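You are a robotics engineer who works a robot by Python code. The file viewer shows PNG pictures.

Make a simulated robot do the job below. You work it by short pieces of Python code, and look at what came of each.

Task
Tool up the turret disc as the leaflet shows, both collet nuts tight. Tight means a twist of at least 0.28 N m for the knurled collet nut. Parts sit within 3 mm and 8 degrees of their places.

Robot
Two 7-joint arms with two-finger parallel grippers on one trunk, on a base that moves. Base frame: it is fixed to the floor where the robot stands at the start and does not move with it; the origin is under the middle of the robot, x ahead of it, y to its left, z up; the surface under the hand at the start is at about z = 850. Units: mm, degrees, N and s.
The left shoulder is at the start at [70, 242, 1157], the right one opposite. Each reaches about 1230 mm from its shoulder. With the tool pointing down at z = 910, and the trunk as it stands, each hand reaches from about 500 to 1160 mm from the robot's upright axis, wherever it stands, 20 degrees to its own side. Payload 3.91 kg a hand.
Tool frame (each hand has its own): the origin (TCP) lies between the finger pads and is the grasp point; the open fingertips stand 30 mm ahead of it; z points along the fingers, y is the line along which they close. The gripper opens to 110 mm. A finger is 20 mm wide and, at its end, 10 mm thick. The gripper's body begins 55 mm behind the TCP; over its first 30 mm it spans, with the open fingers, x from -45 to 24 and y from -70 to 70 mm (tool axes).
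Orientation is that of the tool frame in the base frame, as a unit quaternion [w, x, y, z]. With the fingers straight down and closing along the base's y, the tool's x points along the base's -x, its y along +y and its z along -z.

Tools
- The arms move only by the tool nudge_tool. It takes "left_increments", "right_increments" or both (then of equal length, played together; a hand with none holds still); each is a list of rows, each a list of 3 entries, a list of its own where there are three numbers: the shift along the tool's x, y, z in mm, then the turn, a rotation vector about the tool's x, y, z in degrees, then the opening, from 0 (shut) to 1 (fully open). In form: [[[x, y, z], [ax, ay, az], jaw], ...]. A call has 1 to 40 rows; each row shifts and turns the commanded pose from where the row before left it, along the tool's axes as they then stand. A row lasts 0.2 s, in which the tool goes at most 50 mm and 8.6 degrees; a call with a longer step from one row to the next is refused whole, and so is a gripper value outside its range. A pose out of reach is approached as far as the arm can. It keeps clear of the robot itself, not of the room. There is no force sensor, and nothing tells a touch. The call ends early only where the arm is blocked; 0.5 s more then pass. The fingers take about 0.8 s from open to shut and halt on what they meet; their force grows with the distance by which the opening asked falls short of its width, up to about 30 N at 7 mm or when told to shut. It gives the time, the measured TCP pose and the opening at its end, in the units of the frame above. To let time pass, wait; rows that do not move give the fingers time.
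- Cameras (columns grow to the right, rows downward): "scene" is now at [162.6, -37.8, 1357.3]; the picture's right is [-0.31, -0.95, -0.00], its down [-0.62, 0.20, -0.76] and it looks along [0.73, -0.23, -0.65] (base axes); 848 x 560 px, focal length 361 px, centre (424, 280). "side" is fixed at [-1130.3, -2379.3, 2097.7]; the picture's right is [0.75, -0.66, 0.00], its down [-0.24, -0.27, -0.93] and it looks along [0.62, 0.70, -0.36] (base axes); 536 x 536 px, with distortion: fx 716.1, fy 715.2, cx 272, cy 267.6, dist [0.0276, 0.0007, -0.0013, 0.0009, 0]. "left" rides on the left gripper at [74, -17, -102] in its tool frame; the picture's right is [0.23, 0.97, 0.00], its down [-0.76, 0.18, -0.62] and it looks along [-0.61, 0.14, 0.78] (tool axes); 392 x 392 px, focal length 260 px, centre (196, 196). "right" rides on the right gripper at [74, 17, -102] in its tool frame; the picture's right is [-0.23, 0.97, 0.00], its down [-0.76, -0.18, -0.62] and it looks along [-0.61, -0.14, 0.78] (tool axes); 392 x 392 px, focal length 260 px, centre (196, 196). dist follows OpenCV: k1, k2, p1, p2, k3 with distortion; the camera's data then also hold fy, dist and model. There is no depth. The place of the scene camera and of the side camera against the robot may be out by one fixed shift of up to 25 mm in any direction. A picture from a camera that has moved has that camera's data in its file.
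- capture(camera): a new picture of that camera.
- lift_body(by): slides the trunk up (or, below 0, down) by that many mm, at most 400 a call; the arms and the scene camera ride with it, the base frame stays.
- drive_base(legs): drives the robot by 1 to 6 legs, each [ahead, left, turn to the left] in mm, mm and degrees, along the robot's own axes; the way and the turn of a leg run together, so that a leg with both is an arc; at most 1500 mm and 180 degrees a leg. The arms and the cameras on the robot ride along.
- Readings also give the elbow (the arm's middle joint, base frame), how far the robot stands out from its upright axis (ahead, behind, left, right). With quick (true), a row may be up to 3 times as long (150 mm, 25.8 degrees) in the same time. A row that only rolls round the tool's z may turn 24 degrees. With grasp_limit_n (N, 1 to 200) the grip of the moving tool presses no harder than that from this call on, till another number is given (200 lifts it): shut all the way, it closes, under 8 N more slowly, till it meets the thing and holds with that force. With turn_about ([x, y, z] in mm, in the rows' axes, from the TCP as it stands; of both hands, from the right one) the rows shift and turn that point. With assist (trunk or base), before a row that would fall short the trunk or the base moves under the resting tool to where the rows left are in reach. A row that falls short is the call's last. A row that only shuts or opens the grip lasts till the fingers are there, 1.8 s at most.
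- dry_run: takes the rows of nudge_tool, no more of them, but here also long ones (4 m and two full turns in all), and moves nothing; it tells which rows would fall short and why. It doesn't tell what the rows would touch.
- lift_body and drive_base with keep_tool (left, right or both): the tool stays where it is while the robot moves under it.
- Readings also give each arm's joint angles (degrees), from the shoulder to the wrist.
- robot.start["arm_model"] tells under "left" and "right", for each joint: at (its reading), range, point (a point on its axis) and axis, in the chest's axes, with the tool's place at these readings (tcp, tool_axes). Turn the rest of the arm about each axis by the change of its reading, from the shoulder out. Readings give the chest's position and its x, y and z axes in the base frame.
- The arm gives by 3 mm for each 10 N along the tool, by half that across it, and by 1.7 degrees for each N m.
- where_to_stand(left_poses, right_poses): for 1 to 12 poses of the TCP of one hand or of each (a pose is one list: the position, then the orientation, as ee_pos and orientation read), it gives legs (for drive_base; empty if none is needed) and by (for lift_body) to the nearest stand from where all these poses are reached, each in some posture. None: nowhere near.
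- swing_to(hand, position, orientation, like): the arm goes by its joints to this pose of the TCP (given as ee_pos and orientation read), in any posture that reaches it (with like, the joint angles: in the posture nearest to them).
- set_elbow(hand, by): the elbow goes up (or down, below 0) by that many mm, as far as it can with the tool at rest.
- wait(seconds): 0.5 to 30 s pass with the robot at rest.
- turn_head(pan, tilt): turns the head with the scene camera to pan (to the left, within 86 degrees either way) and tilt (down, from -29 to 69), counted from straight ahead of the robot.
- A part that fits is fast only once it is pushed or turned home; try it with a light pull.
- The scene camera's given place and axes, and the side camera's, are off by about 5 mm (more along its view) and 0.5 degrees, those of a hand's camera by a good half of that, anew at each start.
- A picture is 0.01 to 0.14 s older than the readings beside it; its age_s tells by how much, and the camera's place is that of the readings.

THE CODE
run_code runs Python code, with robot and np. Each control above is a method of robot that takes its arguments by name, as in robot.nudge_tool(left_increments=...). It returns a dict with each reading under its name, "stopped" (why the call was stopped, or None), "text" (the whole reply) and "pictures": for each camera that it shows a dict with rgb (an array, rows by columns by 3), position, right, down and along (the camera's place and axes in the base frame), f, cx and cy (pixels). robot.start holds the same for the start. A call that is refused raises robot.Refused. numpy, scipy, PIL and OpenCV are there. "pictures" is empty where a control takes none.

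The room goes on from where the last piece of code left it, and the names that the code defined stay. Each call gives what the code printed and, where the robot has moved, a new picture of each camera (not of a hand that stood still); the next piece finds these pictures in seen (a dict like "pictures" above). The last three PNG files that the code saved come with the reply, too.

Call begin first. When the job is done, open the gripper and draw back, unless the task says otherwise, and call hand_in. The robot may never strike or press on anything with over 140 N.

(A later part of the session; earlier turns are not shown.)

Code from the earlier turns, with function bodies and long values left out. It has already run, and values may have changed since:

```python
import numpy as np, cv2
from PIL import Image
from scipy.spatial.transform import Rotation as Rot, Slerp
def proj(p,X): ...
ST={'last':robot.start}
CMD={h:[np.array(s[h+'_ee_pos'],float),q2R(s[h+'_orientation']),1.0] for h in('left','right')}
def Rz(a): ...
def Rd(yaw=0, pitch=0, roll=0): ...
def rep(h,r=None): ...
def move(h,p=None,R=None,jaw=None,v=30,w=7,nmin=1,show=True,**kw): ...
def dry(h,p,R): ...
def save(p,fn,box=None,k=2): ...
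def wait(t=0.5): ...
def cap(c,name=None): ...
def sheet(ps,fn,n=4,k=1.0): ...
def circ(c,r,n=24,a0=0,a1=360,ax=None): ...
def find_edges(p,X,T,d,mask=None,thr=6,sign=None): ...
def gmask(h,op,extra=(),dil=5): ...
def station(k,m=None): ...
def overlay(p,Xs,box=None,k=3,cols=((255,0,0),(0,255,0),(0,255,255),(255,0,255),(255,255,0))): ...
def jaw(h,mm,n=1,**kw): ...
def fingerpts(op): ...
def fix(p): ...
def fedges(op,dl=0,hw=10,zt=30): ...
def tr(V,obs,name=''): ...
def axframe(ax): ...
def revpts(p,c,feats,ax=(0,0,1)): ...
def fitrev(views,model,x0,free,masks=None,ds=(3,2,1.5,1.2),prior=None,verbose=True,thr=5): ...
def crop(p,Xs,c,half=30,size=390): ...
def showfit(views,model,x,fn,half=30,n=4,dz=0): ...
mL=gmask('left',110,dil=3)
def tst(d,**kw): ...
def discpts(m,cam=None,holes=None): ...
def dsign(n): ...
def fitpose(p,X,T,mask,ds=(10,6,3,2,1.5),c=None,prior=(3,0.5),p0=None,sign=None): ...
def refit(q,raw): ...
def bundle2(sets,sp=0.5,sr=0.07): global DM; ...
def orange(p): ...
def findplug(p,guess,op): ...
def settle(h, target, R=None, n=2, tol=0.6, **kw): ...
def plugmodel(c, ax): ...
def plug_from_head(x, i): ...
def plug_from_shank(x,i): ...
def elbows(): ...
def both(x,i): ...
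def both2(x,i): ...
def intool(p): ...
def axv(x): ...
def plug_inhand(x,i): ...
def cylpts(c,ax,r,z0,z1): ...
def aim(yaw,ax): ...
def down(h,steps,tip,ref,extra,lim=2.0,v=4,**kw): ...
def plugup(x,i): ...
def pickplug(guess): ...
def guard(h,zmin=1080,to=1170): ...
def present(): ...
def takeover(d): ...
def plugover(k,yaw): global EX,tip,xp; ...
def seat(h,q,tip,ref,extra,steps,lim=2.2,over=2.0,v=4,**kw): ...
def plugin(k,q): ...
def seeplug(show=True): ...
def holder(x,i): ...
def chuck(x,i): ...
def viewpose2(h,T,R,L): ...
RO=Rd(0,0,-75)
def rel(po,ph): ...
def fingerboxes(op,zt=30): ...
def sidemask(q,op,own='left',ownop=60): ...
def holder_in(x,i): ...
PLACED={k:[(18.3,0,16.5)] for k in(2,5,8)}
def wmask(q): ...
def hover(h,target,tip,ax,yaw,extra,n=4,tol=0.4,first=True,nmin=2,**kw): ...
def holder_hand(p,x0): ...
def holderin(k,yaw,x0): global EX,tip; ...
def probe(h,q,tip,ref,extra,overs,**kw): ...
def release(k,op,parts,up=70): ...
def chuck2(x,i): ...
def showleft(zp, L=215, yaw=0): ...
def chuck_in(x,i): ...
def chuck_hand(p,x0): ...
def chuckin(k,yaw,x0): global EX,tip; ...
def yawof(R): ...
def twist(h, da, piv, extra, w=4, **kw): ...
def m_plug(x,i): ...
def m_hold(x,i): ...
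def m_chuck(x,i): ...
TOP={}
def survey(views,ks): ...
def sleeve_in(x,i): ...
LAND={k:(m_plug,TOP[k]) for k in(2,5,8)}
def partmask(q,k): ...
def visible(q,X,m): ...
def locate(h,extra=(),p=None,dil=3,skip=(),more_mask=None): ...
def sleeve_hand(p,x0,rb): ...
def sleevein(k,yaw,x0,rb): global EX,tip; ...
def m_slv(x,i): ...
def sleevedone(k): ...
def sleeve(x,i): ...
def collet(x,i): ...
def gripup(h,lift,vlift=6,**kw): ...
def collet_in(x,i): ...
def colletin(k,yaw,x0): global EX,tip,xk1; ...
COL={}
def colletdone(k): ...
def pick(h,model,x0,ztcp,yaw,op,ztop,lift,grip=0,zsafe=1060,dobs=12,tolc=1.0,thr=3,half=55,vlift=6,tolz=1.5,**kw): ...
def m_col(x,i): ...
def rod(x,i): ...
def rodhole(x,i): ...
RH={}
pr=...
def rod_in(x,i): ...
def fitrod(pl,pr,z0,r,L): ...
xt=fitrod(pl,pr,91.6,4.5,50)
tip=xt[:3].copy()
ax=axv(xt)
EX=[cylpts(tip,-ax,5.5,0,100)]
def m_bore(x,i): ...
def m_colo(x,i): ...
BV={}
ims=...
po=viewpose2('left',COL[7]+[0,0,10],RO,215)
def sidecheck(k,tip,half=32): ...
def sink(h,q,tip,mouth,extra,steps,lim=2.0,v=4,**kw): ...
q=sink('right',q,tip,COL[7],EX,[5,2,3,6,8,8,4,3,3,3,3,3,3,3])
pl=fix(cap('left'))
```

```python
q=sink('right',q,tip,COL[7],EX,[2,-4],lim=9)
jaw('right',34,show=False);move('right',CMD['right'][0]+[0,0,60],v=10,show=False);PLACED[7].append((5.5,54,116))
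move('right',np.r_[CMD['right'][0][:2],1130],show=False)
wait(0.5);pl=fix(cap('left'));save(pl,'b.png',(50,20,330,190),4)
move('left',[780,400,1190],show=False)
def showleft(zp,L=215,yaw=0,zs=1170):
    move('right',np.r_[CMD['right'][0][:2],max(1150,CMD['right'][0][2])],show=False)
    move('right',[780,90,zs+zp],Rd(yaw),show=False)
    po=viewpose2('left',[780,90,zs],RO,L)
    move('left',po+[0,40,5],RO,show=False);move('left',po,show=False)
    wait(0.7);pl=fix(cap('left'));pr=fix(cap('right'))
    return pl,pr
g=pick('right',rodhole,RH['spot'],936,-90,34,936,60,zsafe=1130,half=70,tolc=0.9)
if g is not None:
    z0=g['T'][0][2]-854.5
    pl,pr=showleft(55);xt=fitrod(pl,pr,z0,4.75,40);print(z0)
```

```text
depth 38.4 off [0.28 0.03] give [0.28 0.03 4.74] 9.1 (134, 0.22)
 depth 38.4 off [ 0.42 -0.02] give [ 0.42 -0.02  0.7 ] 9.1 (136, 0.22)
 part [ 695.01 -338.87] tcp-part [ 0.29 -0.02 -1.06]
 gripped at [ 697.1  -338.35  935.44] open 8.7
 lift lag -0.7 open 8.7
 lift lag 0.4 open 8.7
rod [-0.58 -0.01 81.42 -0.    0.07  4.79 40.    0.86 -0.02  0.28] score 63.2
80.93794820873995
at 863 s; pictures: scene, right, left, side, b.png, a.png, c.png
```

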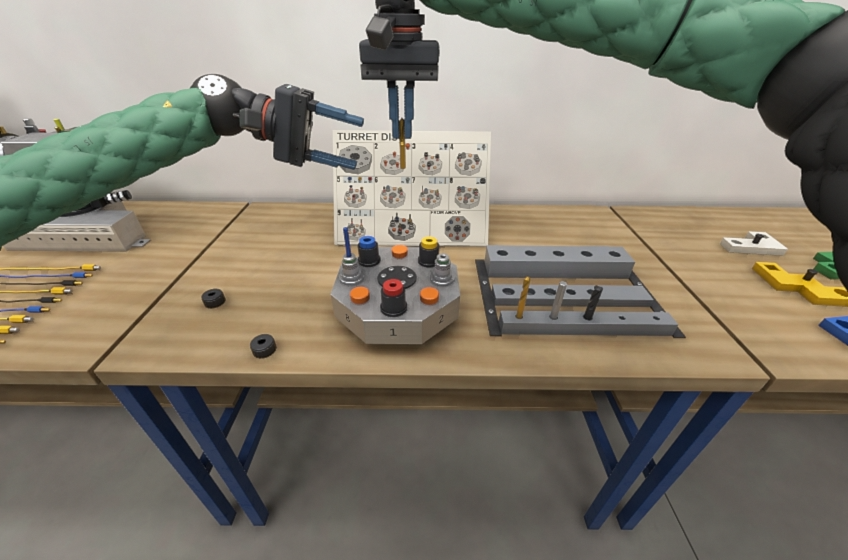

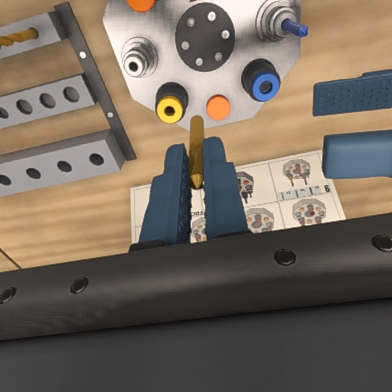

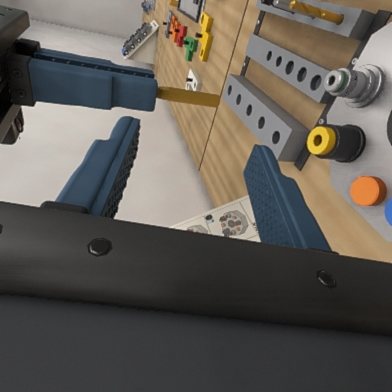

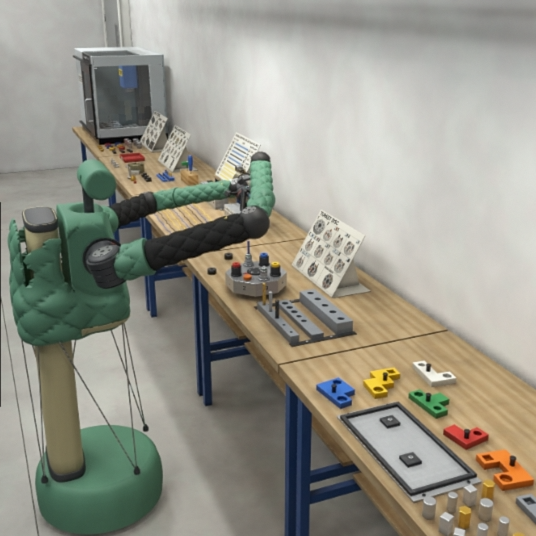

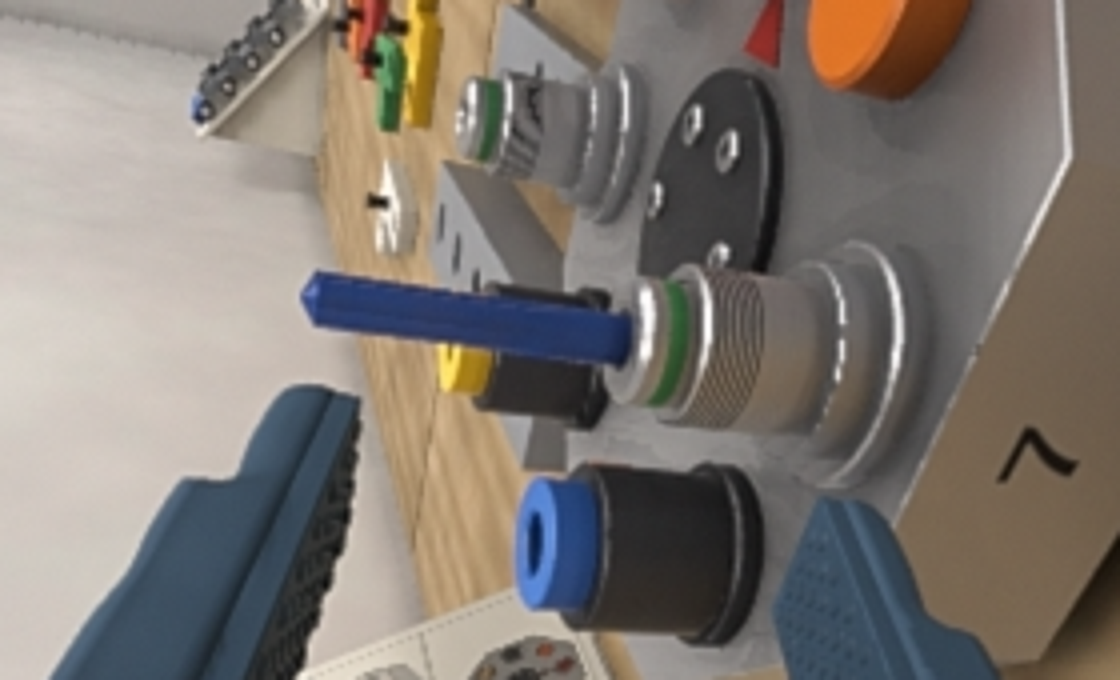

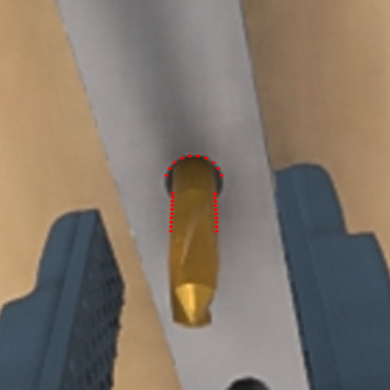

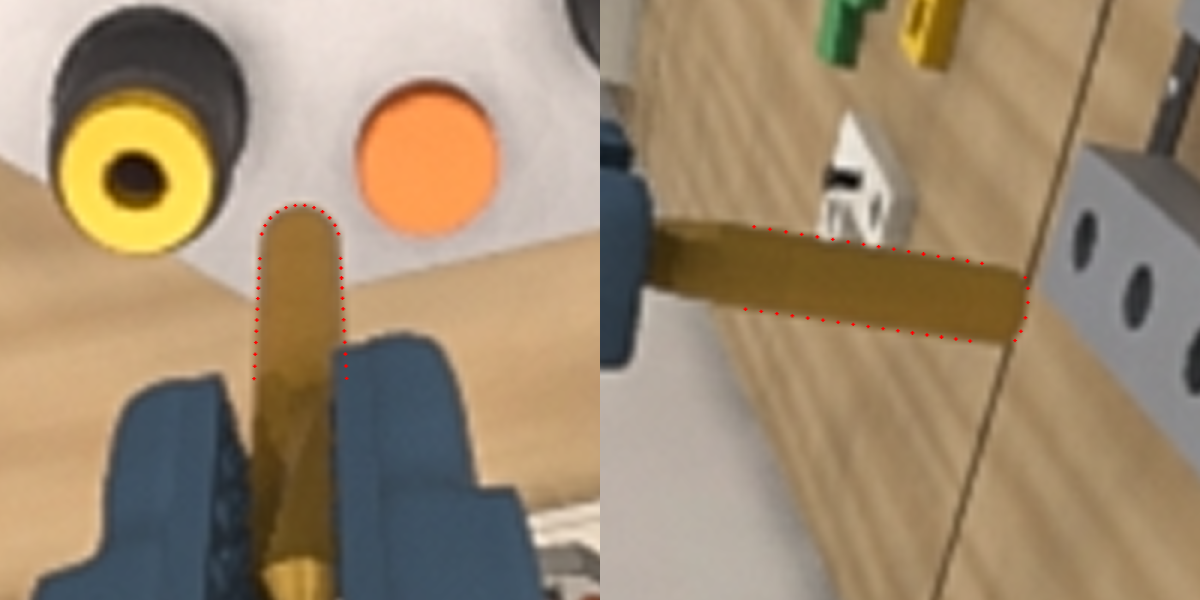

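```python
tip=xt[:3].copy();ax=axv(xt);EX=[cylpts(tip,-ax,5.5,0,85)]
move('left',[780,420,1190],show=False)
move('right',COL[3]+[0,0,130],Rd(0),show=False)
q=hover('right',COL[3]+[0,0,3.5],tip,ax,0,EX)
t,R=q['true'];Image.fromarray(crop(q,[circ(COL[3],5.8,16)[0],circ(t+R@tip,4.75,12)[0]],COL[3],32,600)).save('a.png')
q=sink('right',q,tip,COL[3],EX,[5,2,3,6,8,8,4,3,3,3,2],lim=2.5)
```

```text
tip err [-3.74 -2.13  4.5 ] tilt [ 0.09  0.27 -0.58] (122, 0.19) read-true [ 0.64 -0.23  0.31]
 tip err [-0.09  0.26 -0.24] tilt [ 0.21  0.36 -0.58] (120, 0.2) read-true [ 0.7  -0.54  0.29]
 tip err [-0.27  0.02 -0.36] tilt [ 0.23  0.34 -0.57] (119, 0.2) read-true [ 0.69 -0.56  0.08]
 depth 1.5 off [1.3  1.14] give [1.3  1.14 0.19] 8.7 (119, 0.18)
 depth 2.5 off [0.43 0.94] give [0.43 0.94 1.12] 8.7 (120, 0.24)
 depth 6.9 off [0.23 0.8 ] give [ 0.23  0.8  -0.25] 8.7 (119, 0.18)
 depth 12.4 off [0.3  0.56] give [0.3  0.56 0.23] 8.7 (119, 0.19)
 depth 20.7 off [-0.17  0.74] give [-0.17  0.74 -0.05] 8.7 (119, 0.23)
 depth 28.3 off [-0.02  0.78] give [-0.02  0.78  0.41] 8.7 (118, 0.22)
 depth 32.7 off [-0.32  0.64] give [-0.32  0.64 -0.02] 8.7 (116, 0.25)
 depth 35.9 off [-0.24  0.7 ] give [-0.24  0.7  -0.25] 8.7 (116, 0.25)
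 depth 39.0 off [-0.14  0.75] give [-0.14  0.75 -0.3 ] 8.7 (115, 0.22)
 depth 39.2 off [-0.13  0.75] give [-0.13  0.75  2.5 ] 8.7 (113, 0.22)
 held back
at 877 s; pictures: scene, right, left, side, a.png
```

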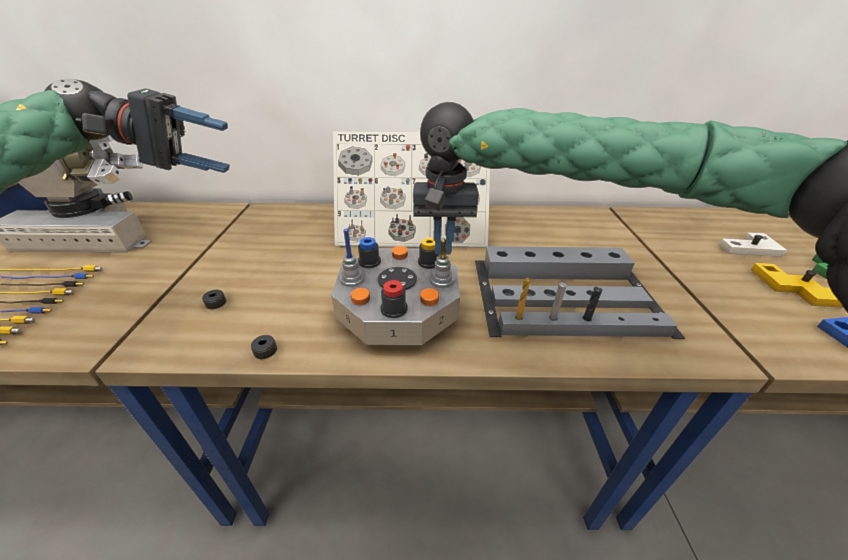

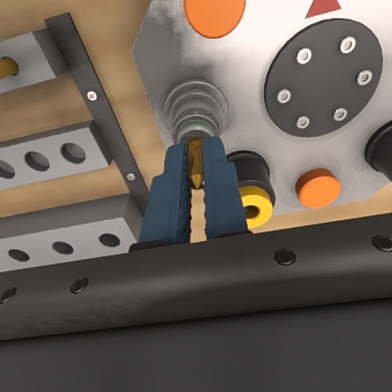

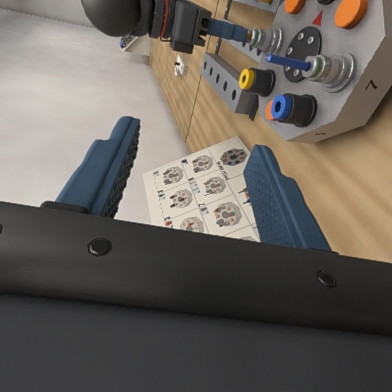

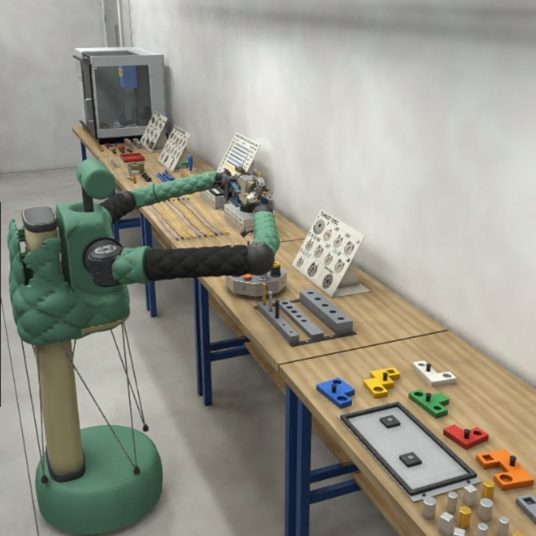

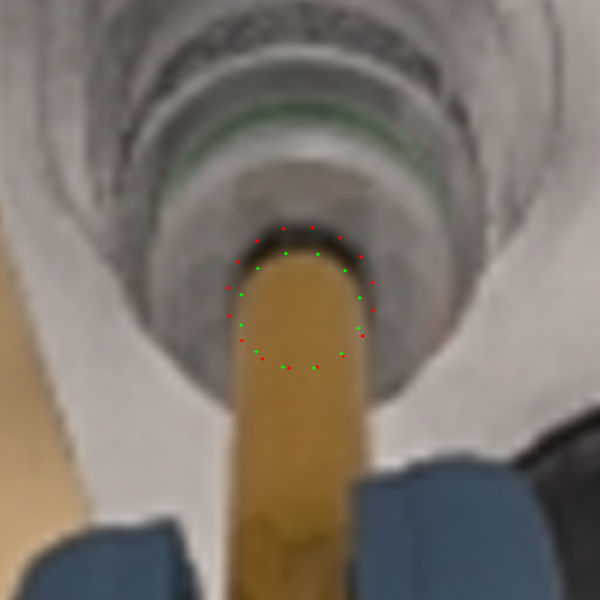

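```python
q=sink('right',q,tip,COL[3],EX,[1.5,-3.5],lim=9)
jaw('right',34,show=False);move('right',CMD['right'][0]+[0,0,50],v=10,show=False);PLACED[3].append((5.5,54,99))
move('right',[760,-150,1140],show=False)
move('left',[720,450,1100],Rd(0),jaw=1,show=False);guard('left',1120,1200)
NV=[]
for p_,yaw,pt in [([640,345,1000],0,0),([600,345,990],0,35),([640,345,1000],90,0),([767,512,1000],90,0),([767,512,990],0,0),([720,512,980],0,35)]:
    move('left',p_,Rd(yaw,pt),show=False);guard('left',1100,1180);wait(0.5);NV.append(fix(cap('left')))
move('left',[740,480,1040],Rd(0),show=False)
sheet(NV,'a.png',3,1.3)
```

```text
depth 39.2 off [-0.11  0.73] give [-0.11  0.73  3.97] 8.7 (114, 0.24)
 depth 39.0 off [0.06 0.7 ] give [0.06 0.7  0.61] 8.7 (115, 0.23)
at 904 s; pictures: scene, right, left, side, a.png
```

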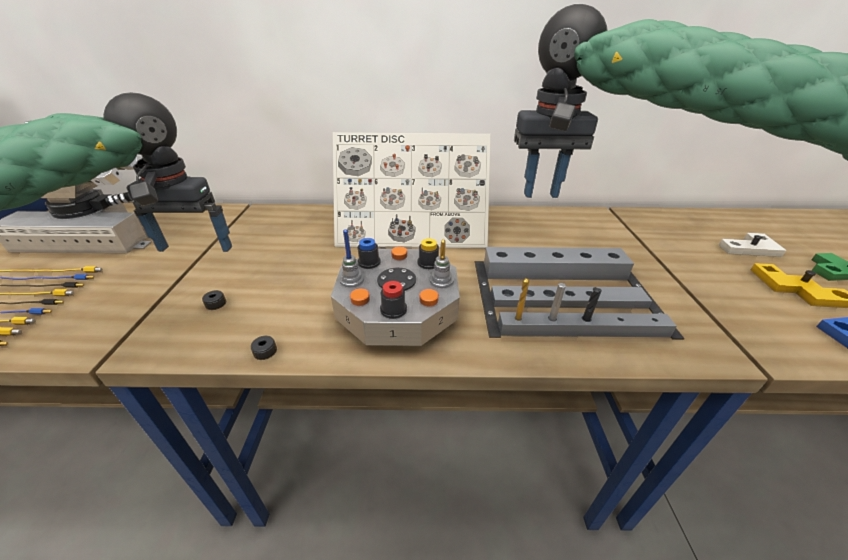

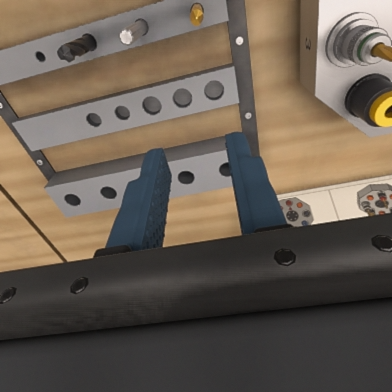

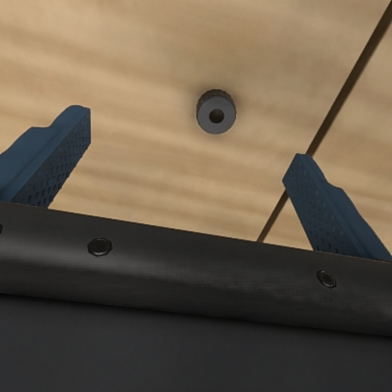

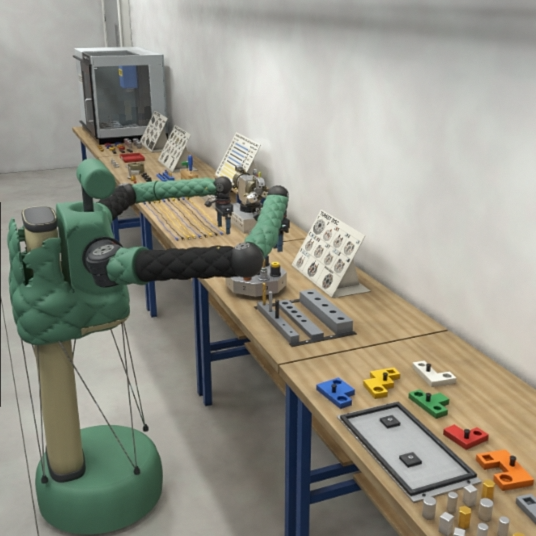

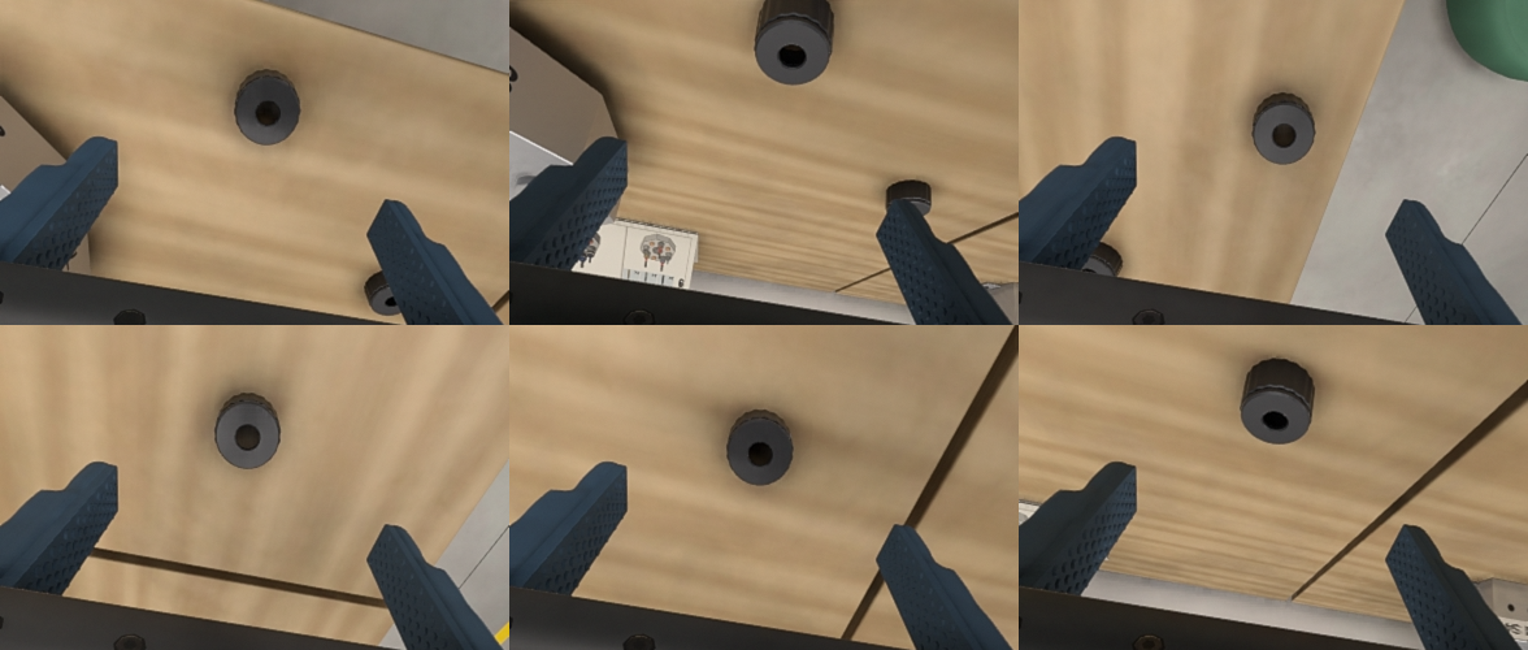

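```python
A=tr(NV,[(0,268,114),(1,793,56),(2,1284,134)],'nutA');B=tr(NV,[(3,247,437),(4,761,454),(5,1275,421)],'nutB')
def nut(x,i):
    cx,cy,zt,R,rb,H,Rk=x[:7]
    return [cx,cy,zt],[('ring',R,-0.7,110,250,16),('ring',rb,0,0,360,16),('ring',Rk,-H+0.5,-70,70,14)],(0,0,1)
xnA=fitrev(NV[:3],nut,np.r_[A,21,7.7,A[2]-850,21.5],range(7),[mL]*3,thr=3);xnB=fitrev(NV[3:],nut,np.r_[B,21,7.7,B[2]-850,21.5],range(7),[mL]*3,thr=3)
def gam(p,g=0.6):
    q=dict(p);q['rgb']=(255*(p['rgb']/255.)**g).astype(np.uint8);return q
showfit([gam(v) for v in NV[:3]],nut,xnA,'a.png',40);showfit([gam(v) for v in NV[3:]],nut,xnB,'b.png',40)
```

```text
nutA [629.72 353.22 872.04] max err 0.9
nutB [767.54 512.23 872.37] max err 0.8
fit [629.29 353.24 873.05  20.74   7.55  23.8   20.89] n 128 of 138 mad 0.49
fit [767.42 512.37 872.99  20.38   7.66  23.37  21.28] n 138 of 138 mad 0.31
at 904 s; pictures: a.png, b.png
```

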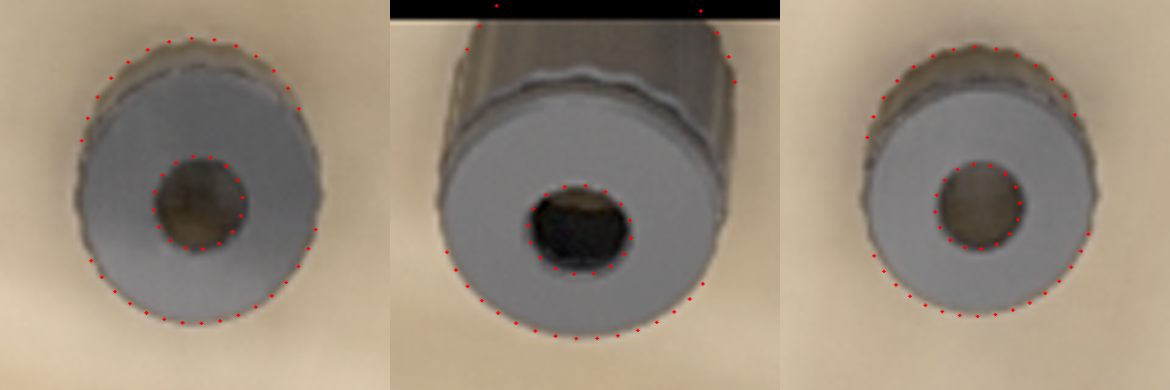

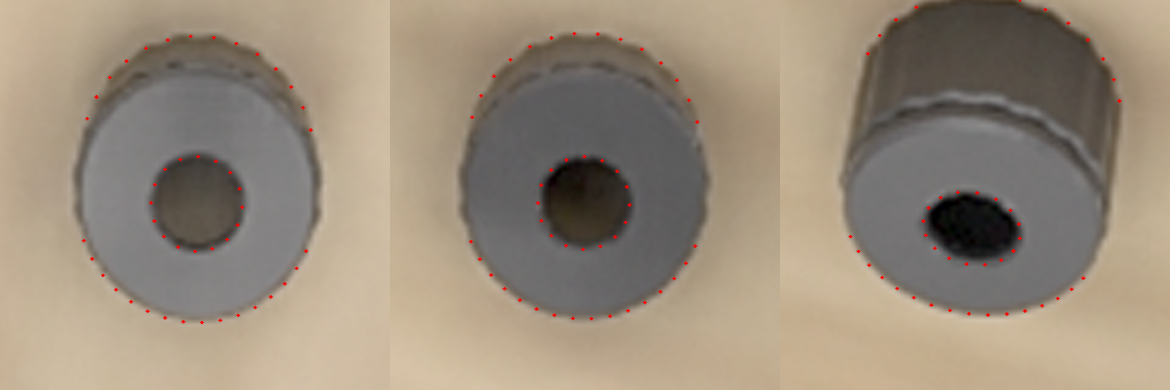

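```python
NP=np.array([20.5,7.6,23.3,21.2])
g=pick('left',nut,np.r_[629.4,353.2,873,NP],883,0,62,873,60,zsafe=1000,half=50,tolc=0.9)
def nut_in(x,i):
    R,rb,H,Rk=x[5:9]
    return x[:3],[('ring',R,0.7,130,230,14),('ring',rb,0,0,360,20),('ring',Rk,H-0.5,-55,55,14)],axv(x)
def nut_hand(h,x0):
    p=cap(h);tc=intool(p)
    x=fitrev([tc],nut_in,np.r_[x0,NP],range(5),[gmask(h,p['open'],dil=0)],prior=[1,.3,.7,.3,.2],ds=(3,2,1.5,1.2),thr=3)
    Image.fromarray(overlay(gam(tc),[revpts(tc,*nut_in(x,0))[0]],(130,85,270,225),5)).save('b.png');return x
if g is not None:
    xn=nut_hand('left',[0,0,g['T'][0][2]-873,0,0])
```

```text
part [628.98 353.02] tcp-part [ 0.99 -0.86 -0.4 ]
 part [629.03 352.78] tcp-part [ 0.71 -0.67 -0.13]
 gripped at [629.59 352.87 884.35] open 42.1
 lift lag -1.7 open 42.1
 lift lag -0.3 open 42.1
fit [ 0.28  0.03 11.26 -0.43  0.13 20.5   7.6  23.3  21.2 ] n 42 of 48 mad 0.24
at 913 s; pictures: scene, left, side, a.png, b.png
```

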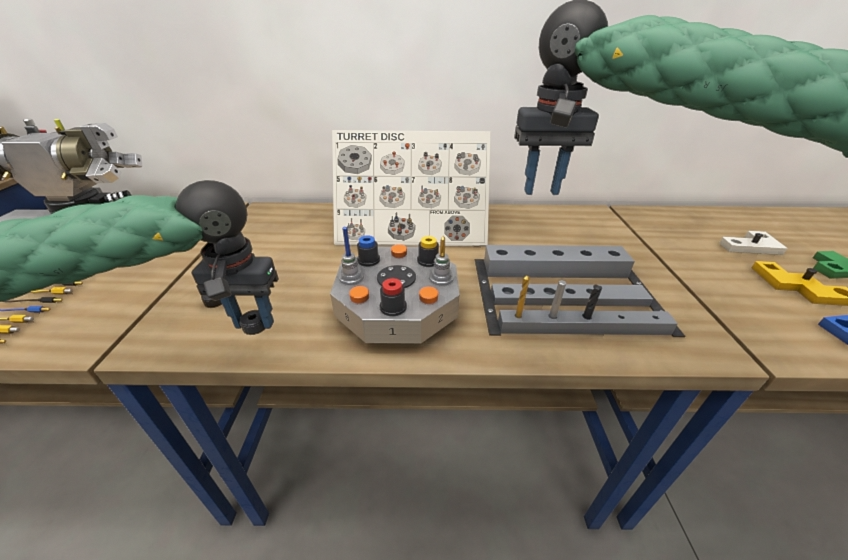

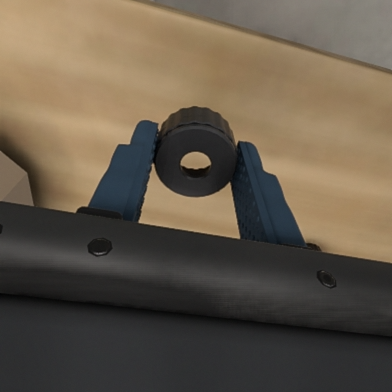

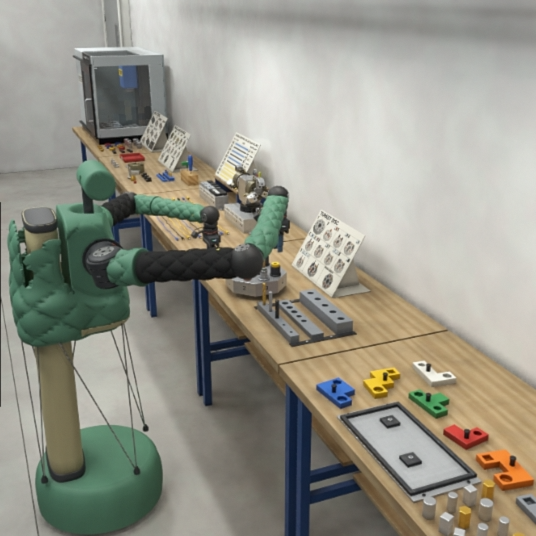

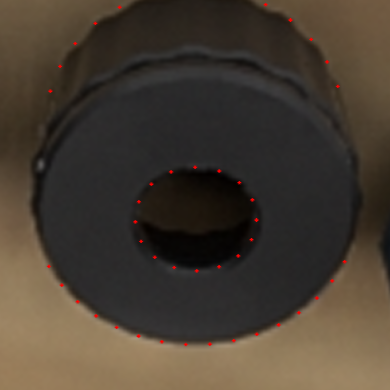

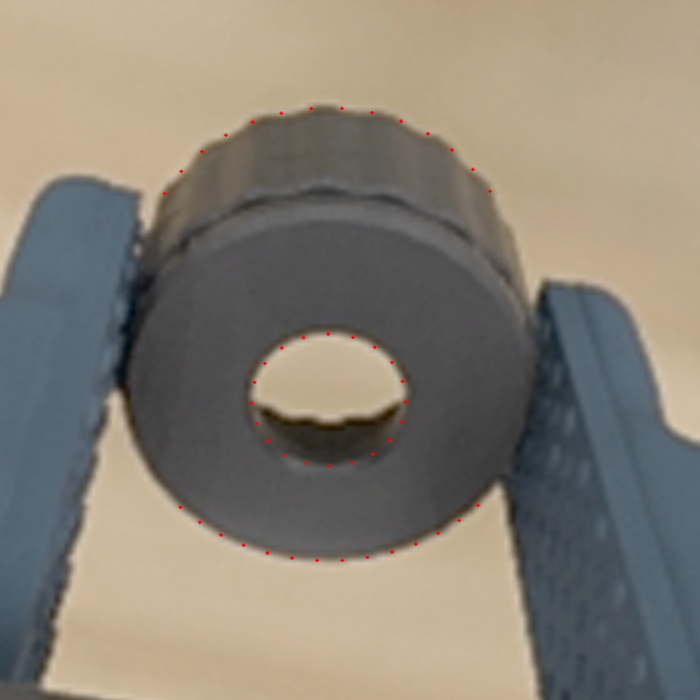

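```python
move('left',[640,350,1130],show=False)
move('left',np.r_[COL[7][:2],1130],Rd(90),show=False);guard('left',1200,1280)
r=move('left',None,Rd(180));print([l for l in r['text'].split('\n') if 'allow' in l],elbows())
xn=nut_hand('left',xn[:5]);ax=np.array([0,0,1.]);tip=xn[:3]+[0,0,NP[2]];EX=[cylpts(xn[:3],ax,22,0,24)]
q=hover('left',np.r_[COL[7][:2],1050],tip,ax,180,EX,tol=0.5)
Image.fromarray(overlay(q,[q['X'],circ(np.r_[COL[7][:2],1040],4.75,12)[0]],(0,0,392,250),3)).save('a.png')
```

```text
left t 921.9 pos [ 757.02  202.81 1128.6 ] err [ 1.06  2.29 -1.4 ] rot [0.23 0.04 0.11] open 42.1 J [101.0, 41.0, -85.9, 103.2, -79.7, 99.0, 63.4] stop None
["left joints allow a turn about the tool's z of: [230.0, -110.0]"] [array([ 492.81,  624.89, 1243.2 ]), array([ 452.73, -550.92, 1253.4 ])]
fit [ 0.43  0.05 10.75 -0.61  0.21 20.5   7.6  23.3  21.2 ] n 43 of 48 mad 0.37
 tip err [ 1.55  1.14 -3.02] tilt [ 0.15  0.14 -0.13] (109, 0.16) read-true [-0.52 -0.14 -0.33]
 tip err [-0.65 -0.24  0.38] tilt [ 0.21  0.1  -0.04] (113, 0.18) read-true [-0.91  0.23  0.13]
 tip err [ 0.9  -0.49  1.46] tilt [ 0.18  0.19 -0.11] (113, 0.18) read-true [0.22 0.67 0.29]
 tip err [-0.05  0.32  1.58] tilt [ 0.19  0.12 -0.08] (115, 0.16) read-true [-0.02  0.5   0.37]
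 tip err [-0.15 -1.03  0.75] tilt [ 0.19  0.13 -0.06] (113, 0.18) read-true [-0.95 -0.14  0.44]
at 926 s; pictures: scene, left, side, b.png, a.png
```

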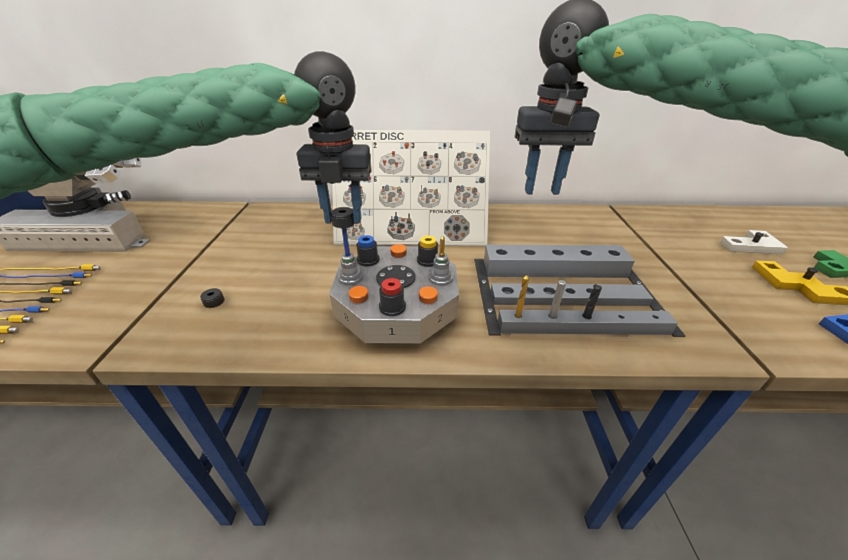

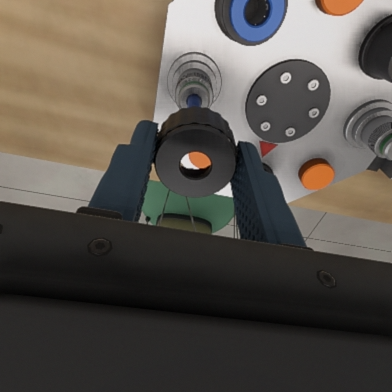

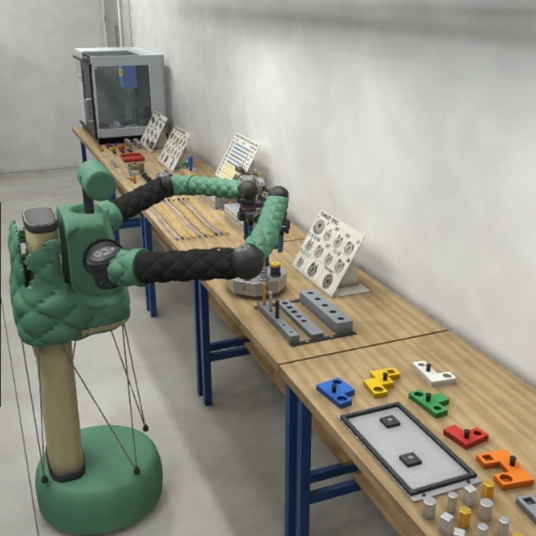

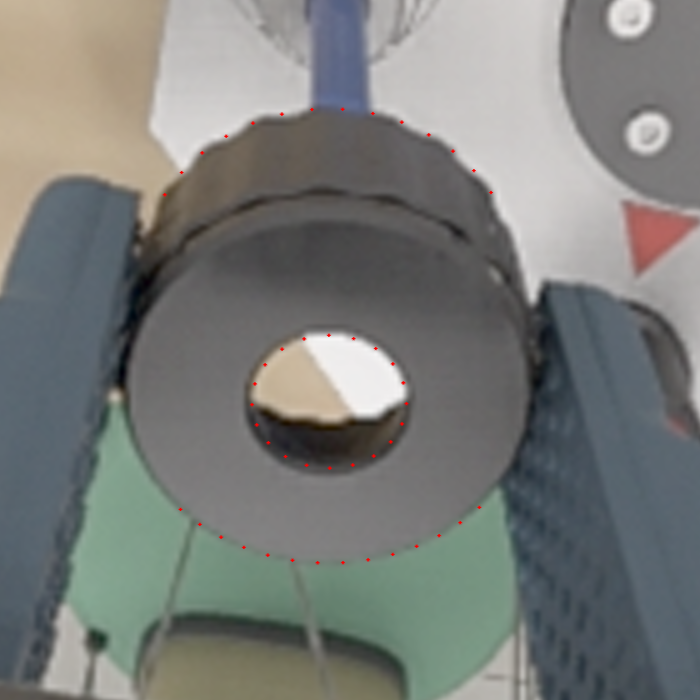

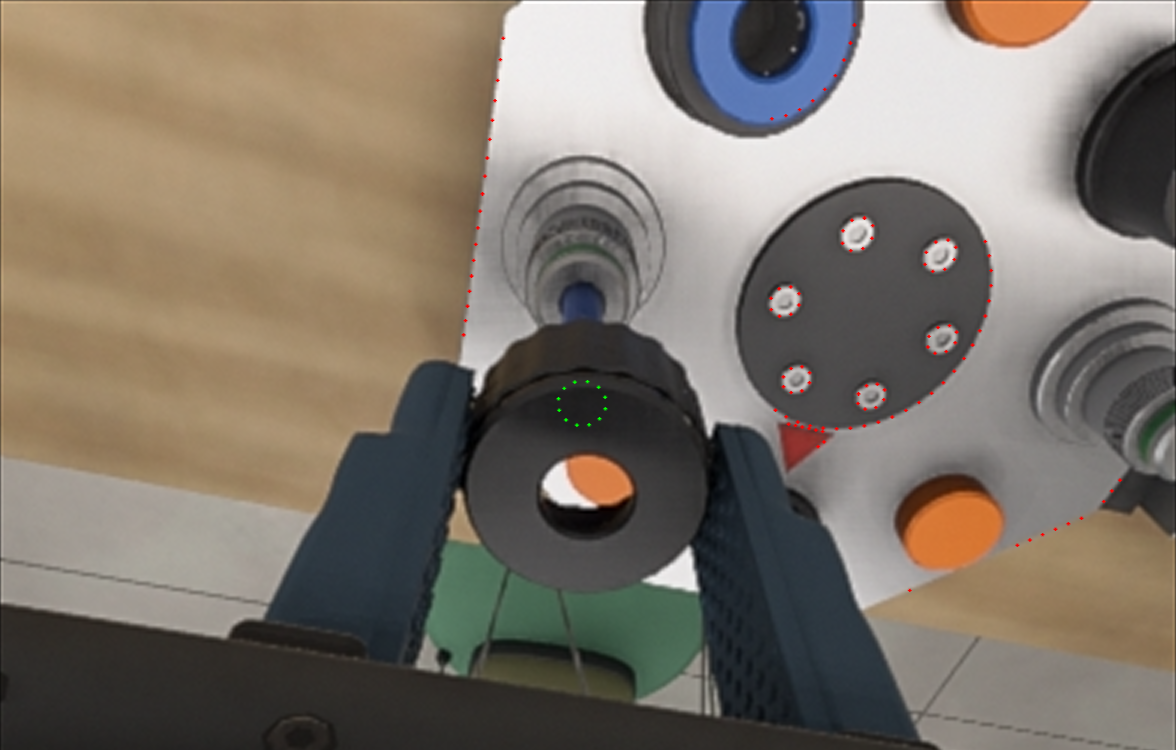

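```python
RIM7=np.r_[COL[7][:2],TOP[7][2]]
q=sink('left',q,tip,RIM7,EX,[15,8,6,12,18],lim=3)
R=Rd(255);move('left',CMD['left'][0]+CMD['left'][1]@tip-R@tip,R,show=False);rep('left')
q=hover('left',RIM7+[0,0,6],tip,ax,255,EX,tol=0.4,first=False,nmin=3,n=5)
q=sink('left',q,tip,RIM7,EX,[3,2,2,2,2,2],lim=2.2,v=3)
Image.fromarray(overlay(q,[q['X']],(0,0,392,250),3)).save('a.png')
sc=cap('scene');save(sc,'b.png',(310,200,400,310),8)
```

```text
depth -62.8 off [-1.38 -0.92] give [-1.38 -0.92 -0.28] 42.1 (110, 0.16)
 depth -54.5 off [-1.02 -0.44] give [-1.02 -0.44 -0.65] 42.1 (111, 0.18)
 depth -47.9 off [ 0.08 -0.37] give [ 0.08 -0.37 -1.24] 42.1 (105, 0.17)
 depth -35.4 off [-0.04 -0.33] give [-0.04 -0.33 -1.7 ] 42.1 (110, 0.17)
 depth -18.7 off [-0.36 -0.09] give [-0.36 -0.09 -0.44] 42.1 (102, 0.21)
left t 934.0 pos [ 754.47  200.98 1024.4 ] err [-1.37  2.94 -1.94] rot [ 0.07  0.41 -0.15] open 42.1 J [96.7, 41.9, -91.2, 105.7, -84.6, 91.8, 138.8] stop None
 tip err [-1.08  0.7  12.44] tilt [ 0.08  0.37 -0.13] (131, 0.2) read-true [-0.95  0.15 -0.22]
 tip err [-0.29  0.48 -1.58] tilt [ 0.11 -0.04 -0.1 ] (120, 0.28) read-true [-0.41  0.2  -0.64]
 tip err [0.77 0.53 0.29] tilt [ 0.1  -0.07 -0.15] (122, 0.31) read-true [-0.38  0.38 -0.4 ]
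 tip err [-0.22  0.06  0.4 ] tilt [ 0.17 -0.13 -0.11] (124, 0.23) read-true [-0.39 -0.69 -0.83]
 depth -3.2 off [ 0.24 -0.53] give [ 0.24 -0.53  0.07] 42.1 (120, 0.25)
 depth -2.3 off [ 0.66 -1.07] give [ 0.66 -1.07  1.14] 42.1 (120, 0.27)
 depth 0.2 off [ 1.13 -1.19] give [ 1.13 -1.19  0.61] 42.1 (113, 0.21)
 depth 2.1 off [ 0.12 -0.49] give [ 0.12 -0.49  0.74] 42.1 (111, 0.26)
 depth 3.1 off [ 0.05 -0.43] give [ 0.05 -0.43  1.71] 42.1 (112, 0.22)
 depth 3.1 off [ 0.06 -0.44] give [ 0.06 -0.44  3.74] 42.1 (112, 0.22)
 held back
at 939 s; pictures: scene, left, side, a.png, b.png
```

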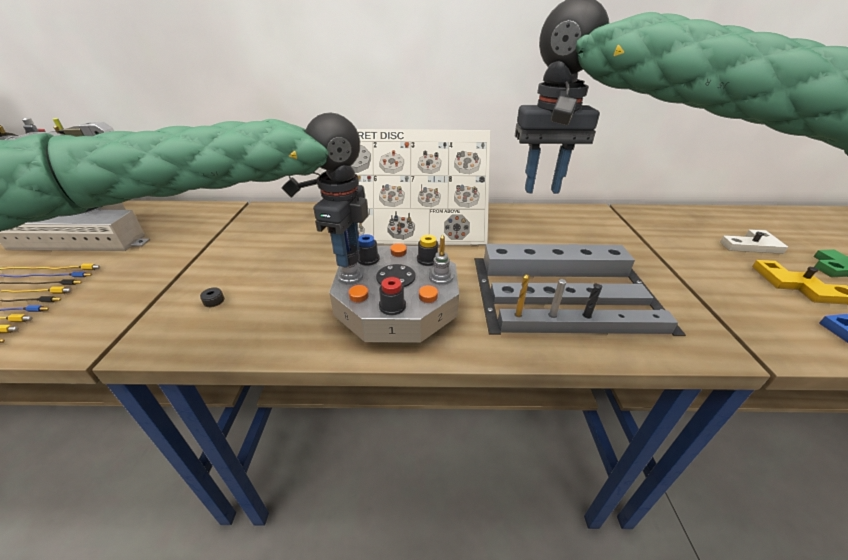

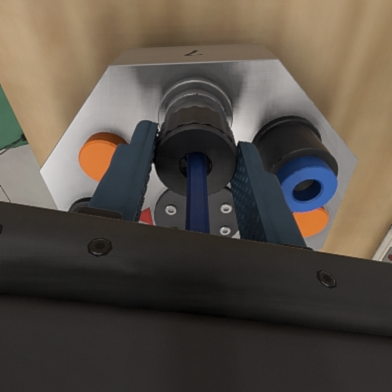

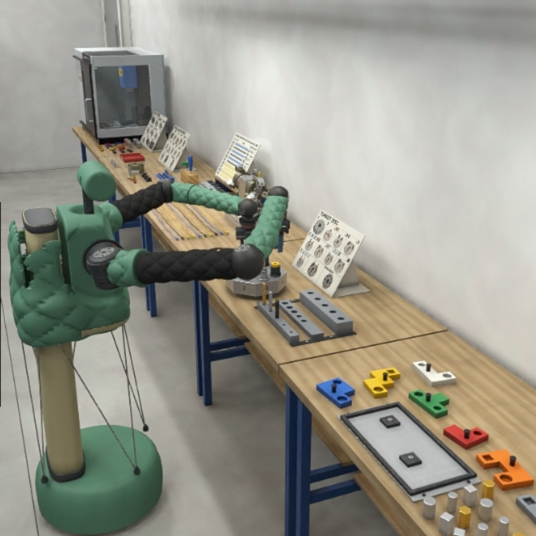

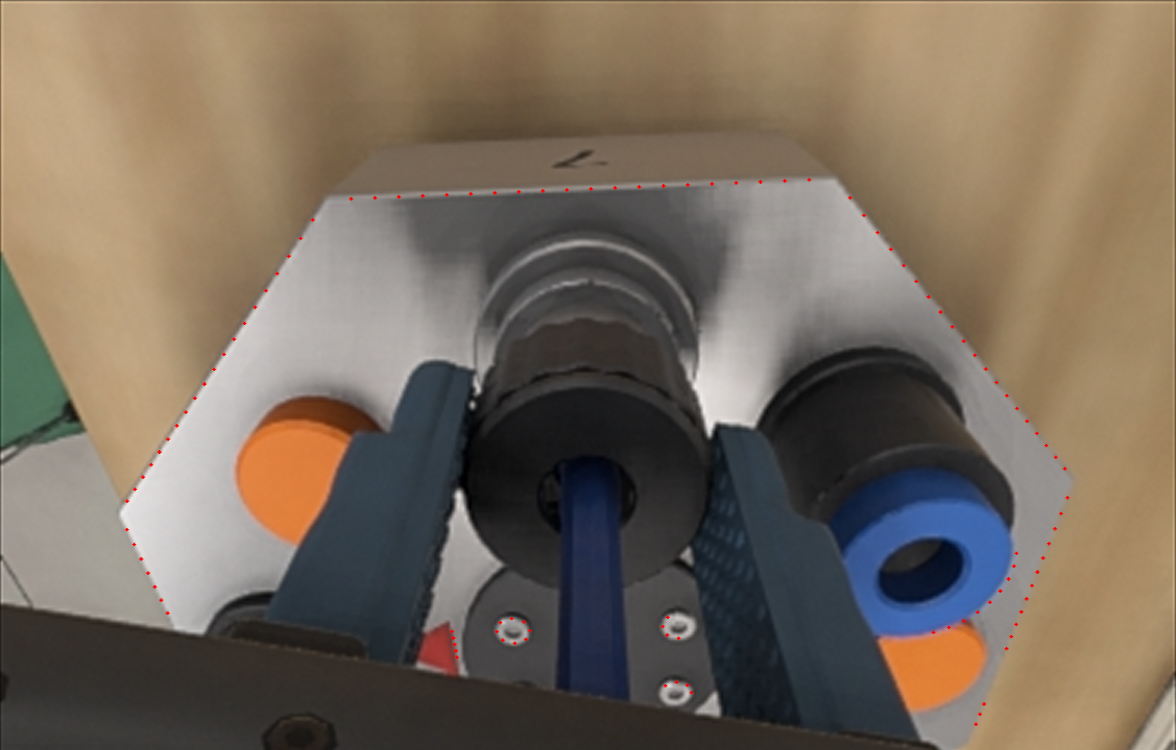

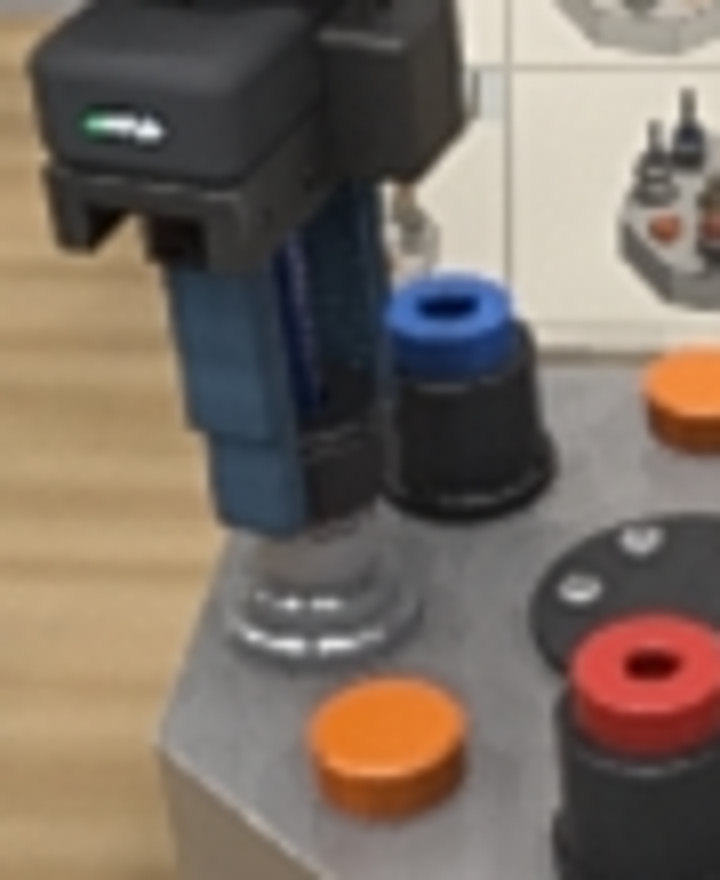

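```python
SCR={'D':q['D'].copy(),'log':[]}
def cur_yaw(h): return SCR['yaw']
def yawlag(h,q):
    return Rot.from_matrix(q['true'][1]@CMD[h][1].T).as_rotvec(degrees=True)
def screw(h,axis,tip,das,press=1.8,pitch=0.0,w=8,stoplag=None,extra=(),ims=None):
    q=locate(h,extra);z=(q['true'][0]+q['true'][1]@tip)[2]
    for da in das:
        Rb=Rz(da)@CMD[h][1];zt=z+pitch*da/360-press
        move(h,np.r_[axis[:2],zt]-SCR['D']-Rb@tip,Rb,w=w,show=False);SCR['yaw']+=da
        q=locate(h,extra);t,Rt=q['true'];wv=t+Rt@tip;z=wv[2];lag=yawlag(h,q);give=wv-CMD[h][0]-CMD[h][1]@tip-SCR['D']
        print(' yaw %4.0f depth %.2f'%(SCR['yaw'],axis[2]-z),'lag',lag,'give',give,q['open'],q['fit'],'J7',ST['last'][h+'_joint angles'][6])
        SCR['log'].append((SCR['yaw'],axis[2]-z,lag[2]))
        if ims is not None: ims.append(overlay(gam(q),[],(135,90,255,235),2.6))
        if stoplag is not None and lag[2]>stoplag: print(' stiff');break
    return q
SCR['yaw']=255.;ims=[]
q=screw('left',RIM7,tip,[-15,-15,-30,-30,-30,-30,-30,-30,-30,-30],extra=EX,ims=ims,stoplag=0.8)
sheet(ims,'a.png',5)
```

```text
yaw  240 depth 3.24 lag [-0.04  0.37  0.02] give [-0.01 -0.4   1.66] 42.1 (103, 0.23) J7 124.0
 yaw  225 depth 3.59 lag [ 0.12  0.28 -0.01] give [ 0.03 -0.44  1.45] 42.1 (63, 0.55) J7 109.0
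 yaw  195 depth 3.70 lag [ 0.19  0.33 -0.09] give [-0.32 -0.27  1.69] 42.0 (74, 0.27) J7 79.0
 yaw  165 depth 3.79 lag [0.14 0.31 0.14] give [-0.07  0.01  1.71] 42.0 (106, 0.25) J7 49.2
 yaw  135 depth 3.95 lag [ 0.11 -0.07 -0.06] give [0.17 0.14 1.64] 42.0 (79, 0.34) J7 19.0
 yaw  105 depth 3.76 lag [0.1 0.  0.1] give [0.47 0.12 1.98] 41.6 (59, 0.4) J7 -10.9
 yaw   75 depth 3.58 lag [-0.08  0.01  0.31] give [0.46 0.06 1.98] 41.6 (34, 0.16) J7 -40.7
 yaw   45 depth 3.74 lag [ 0.07 -0.09 -0.24] give [0.02 0.01 1.64] 41.5 (53, 0.3) J7 -71.1
 yaw   15 depth 4.39 lag [-0.02  0.1  -0.11] give [0.41 0.49 1.15] 41.5 (61, 0.26) J7 -101.0
 yaw  -15 depth 4.55 lag [-0.08  0.15 -0.23] give [0.45 0.12 1.64] 41.2 (92, 0.26) J7 -131.0
at 951 s; pictures: scene, left, side, a.png
```

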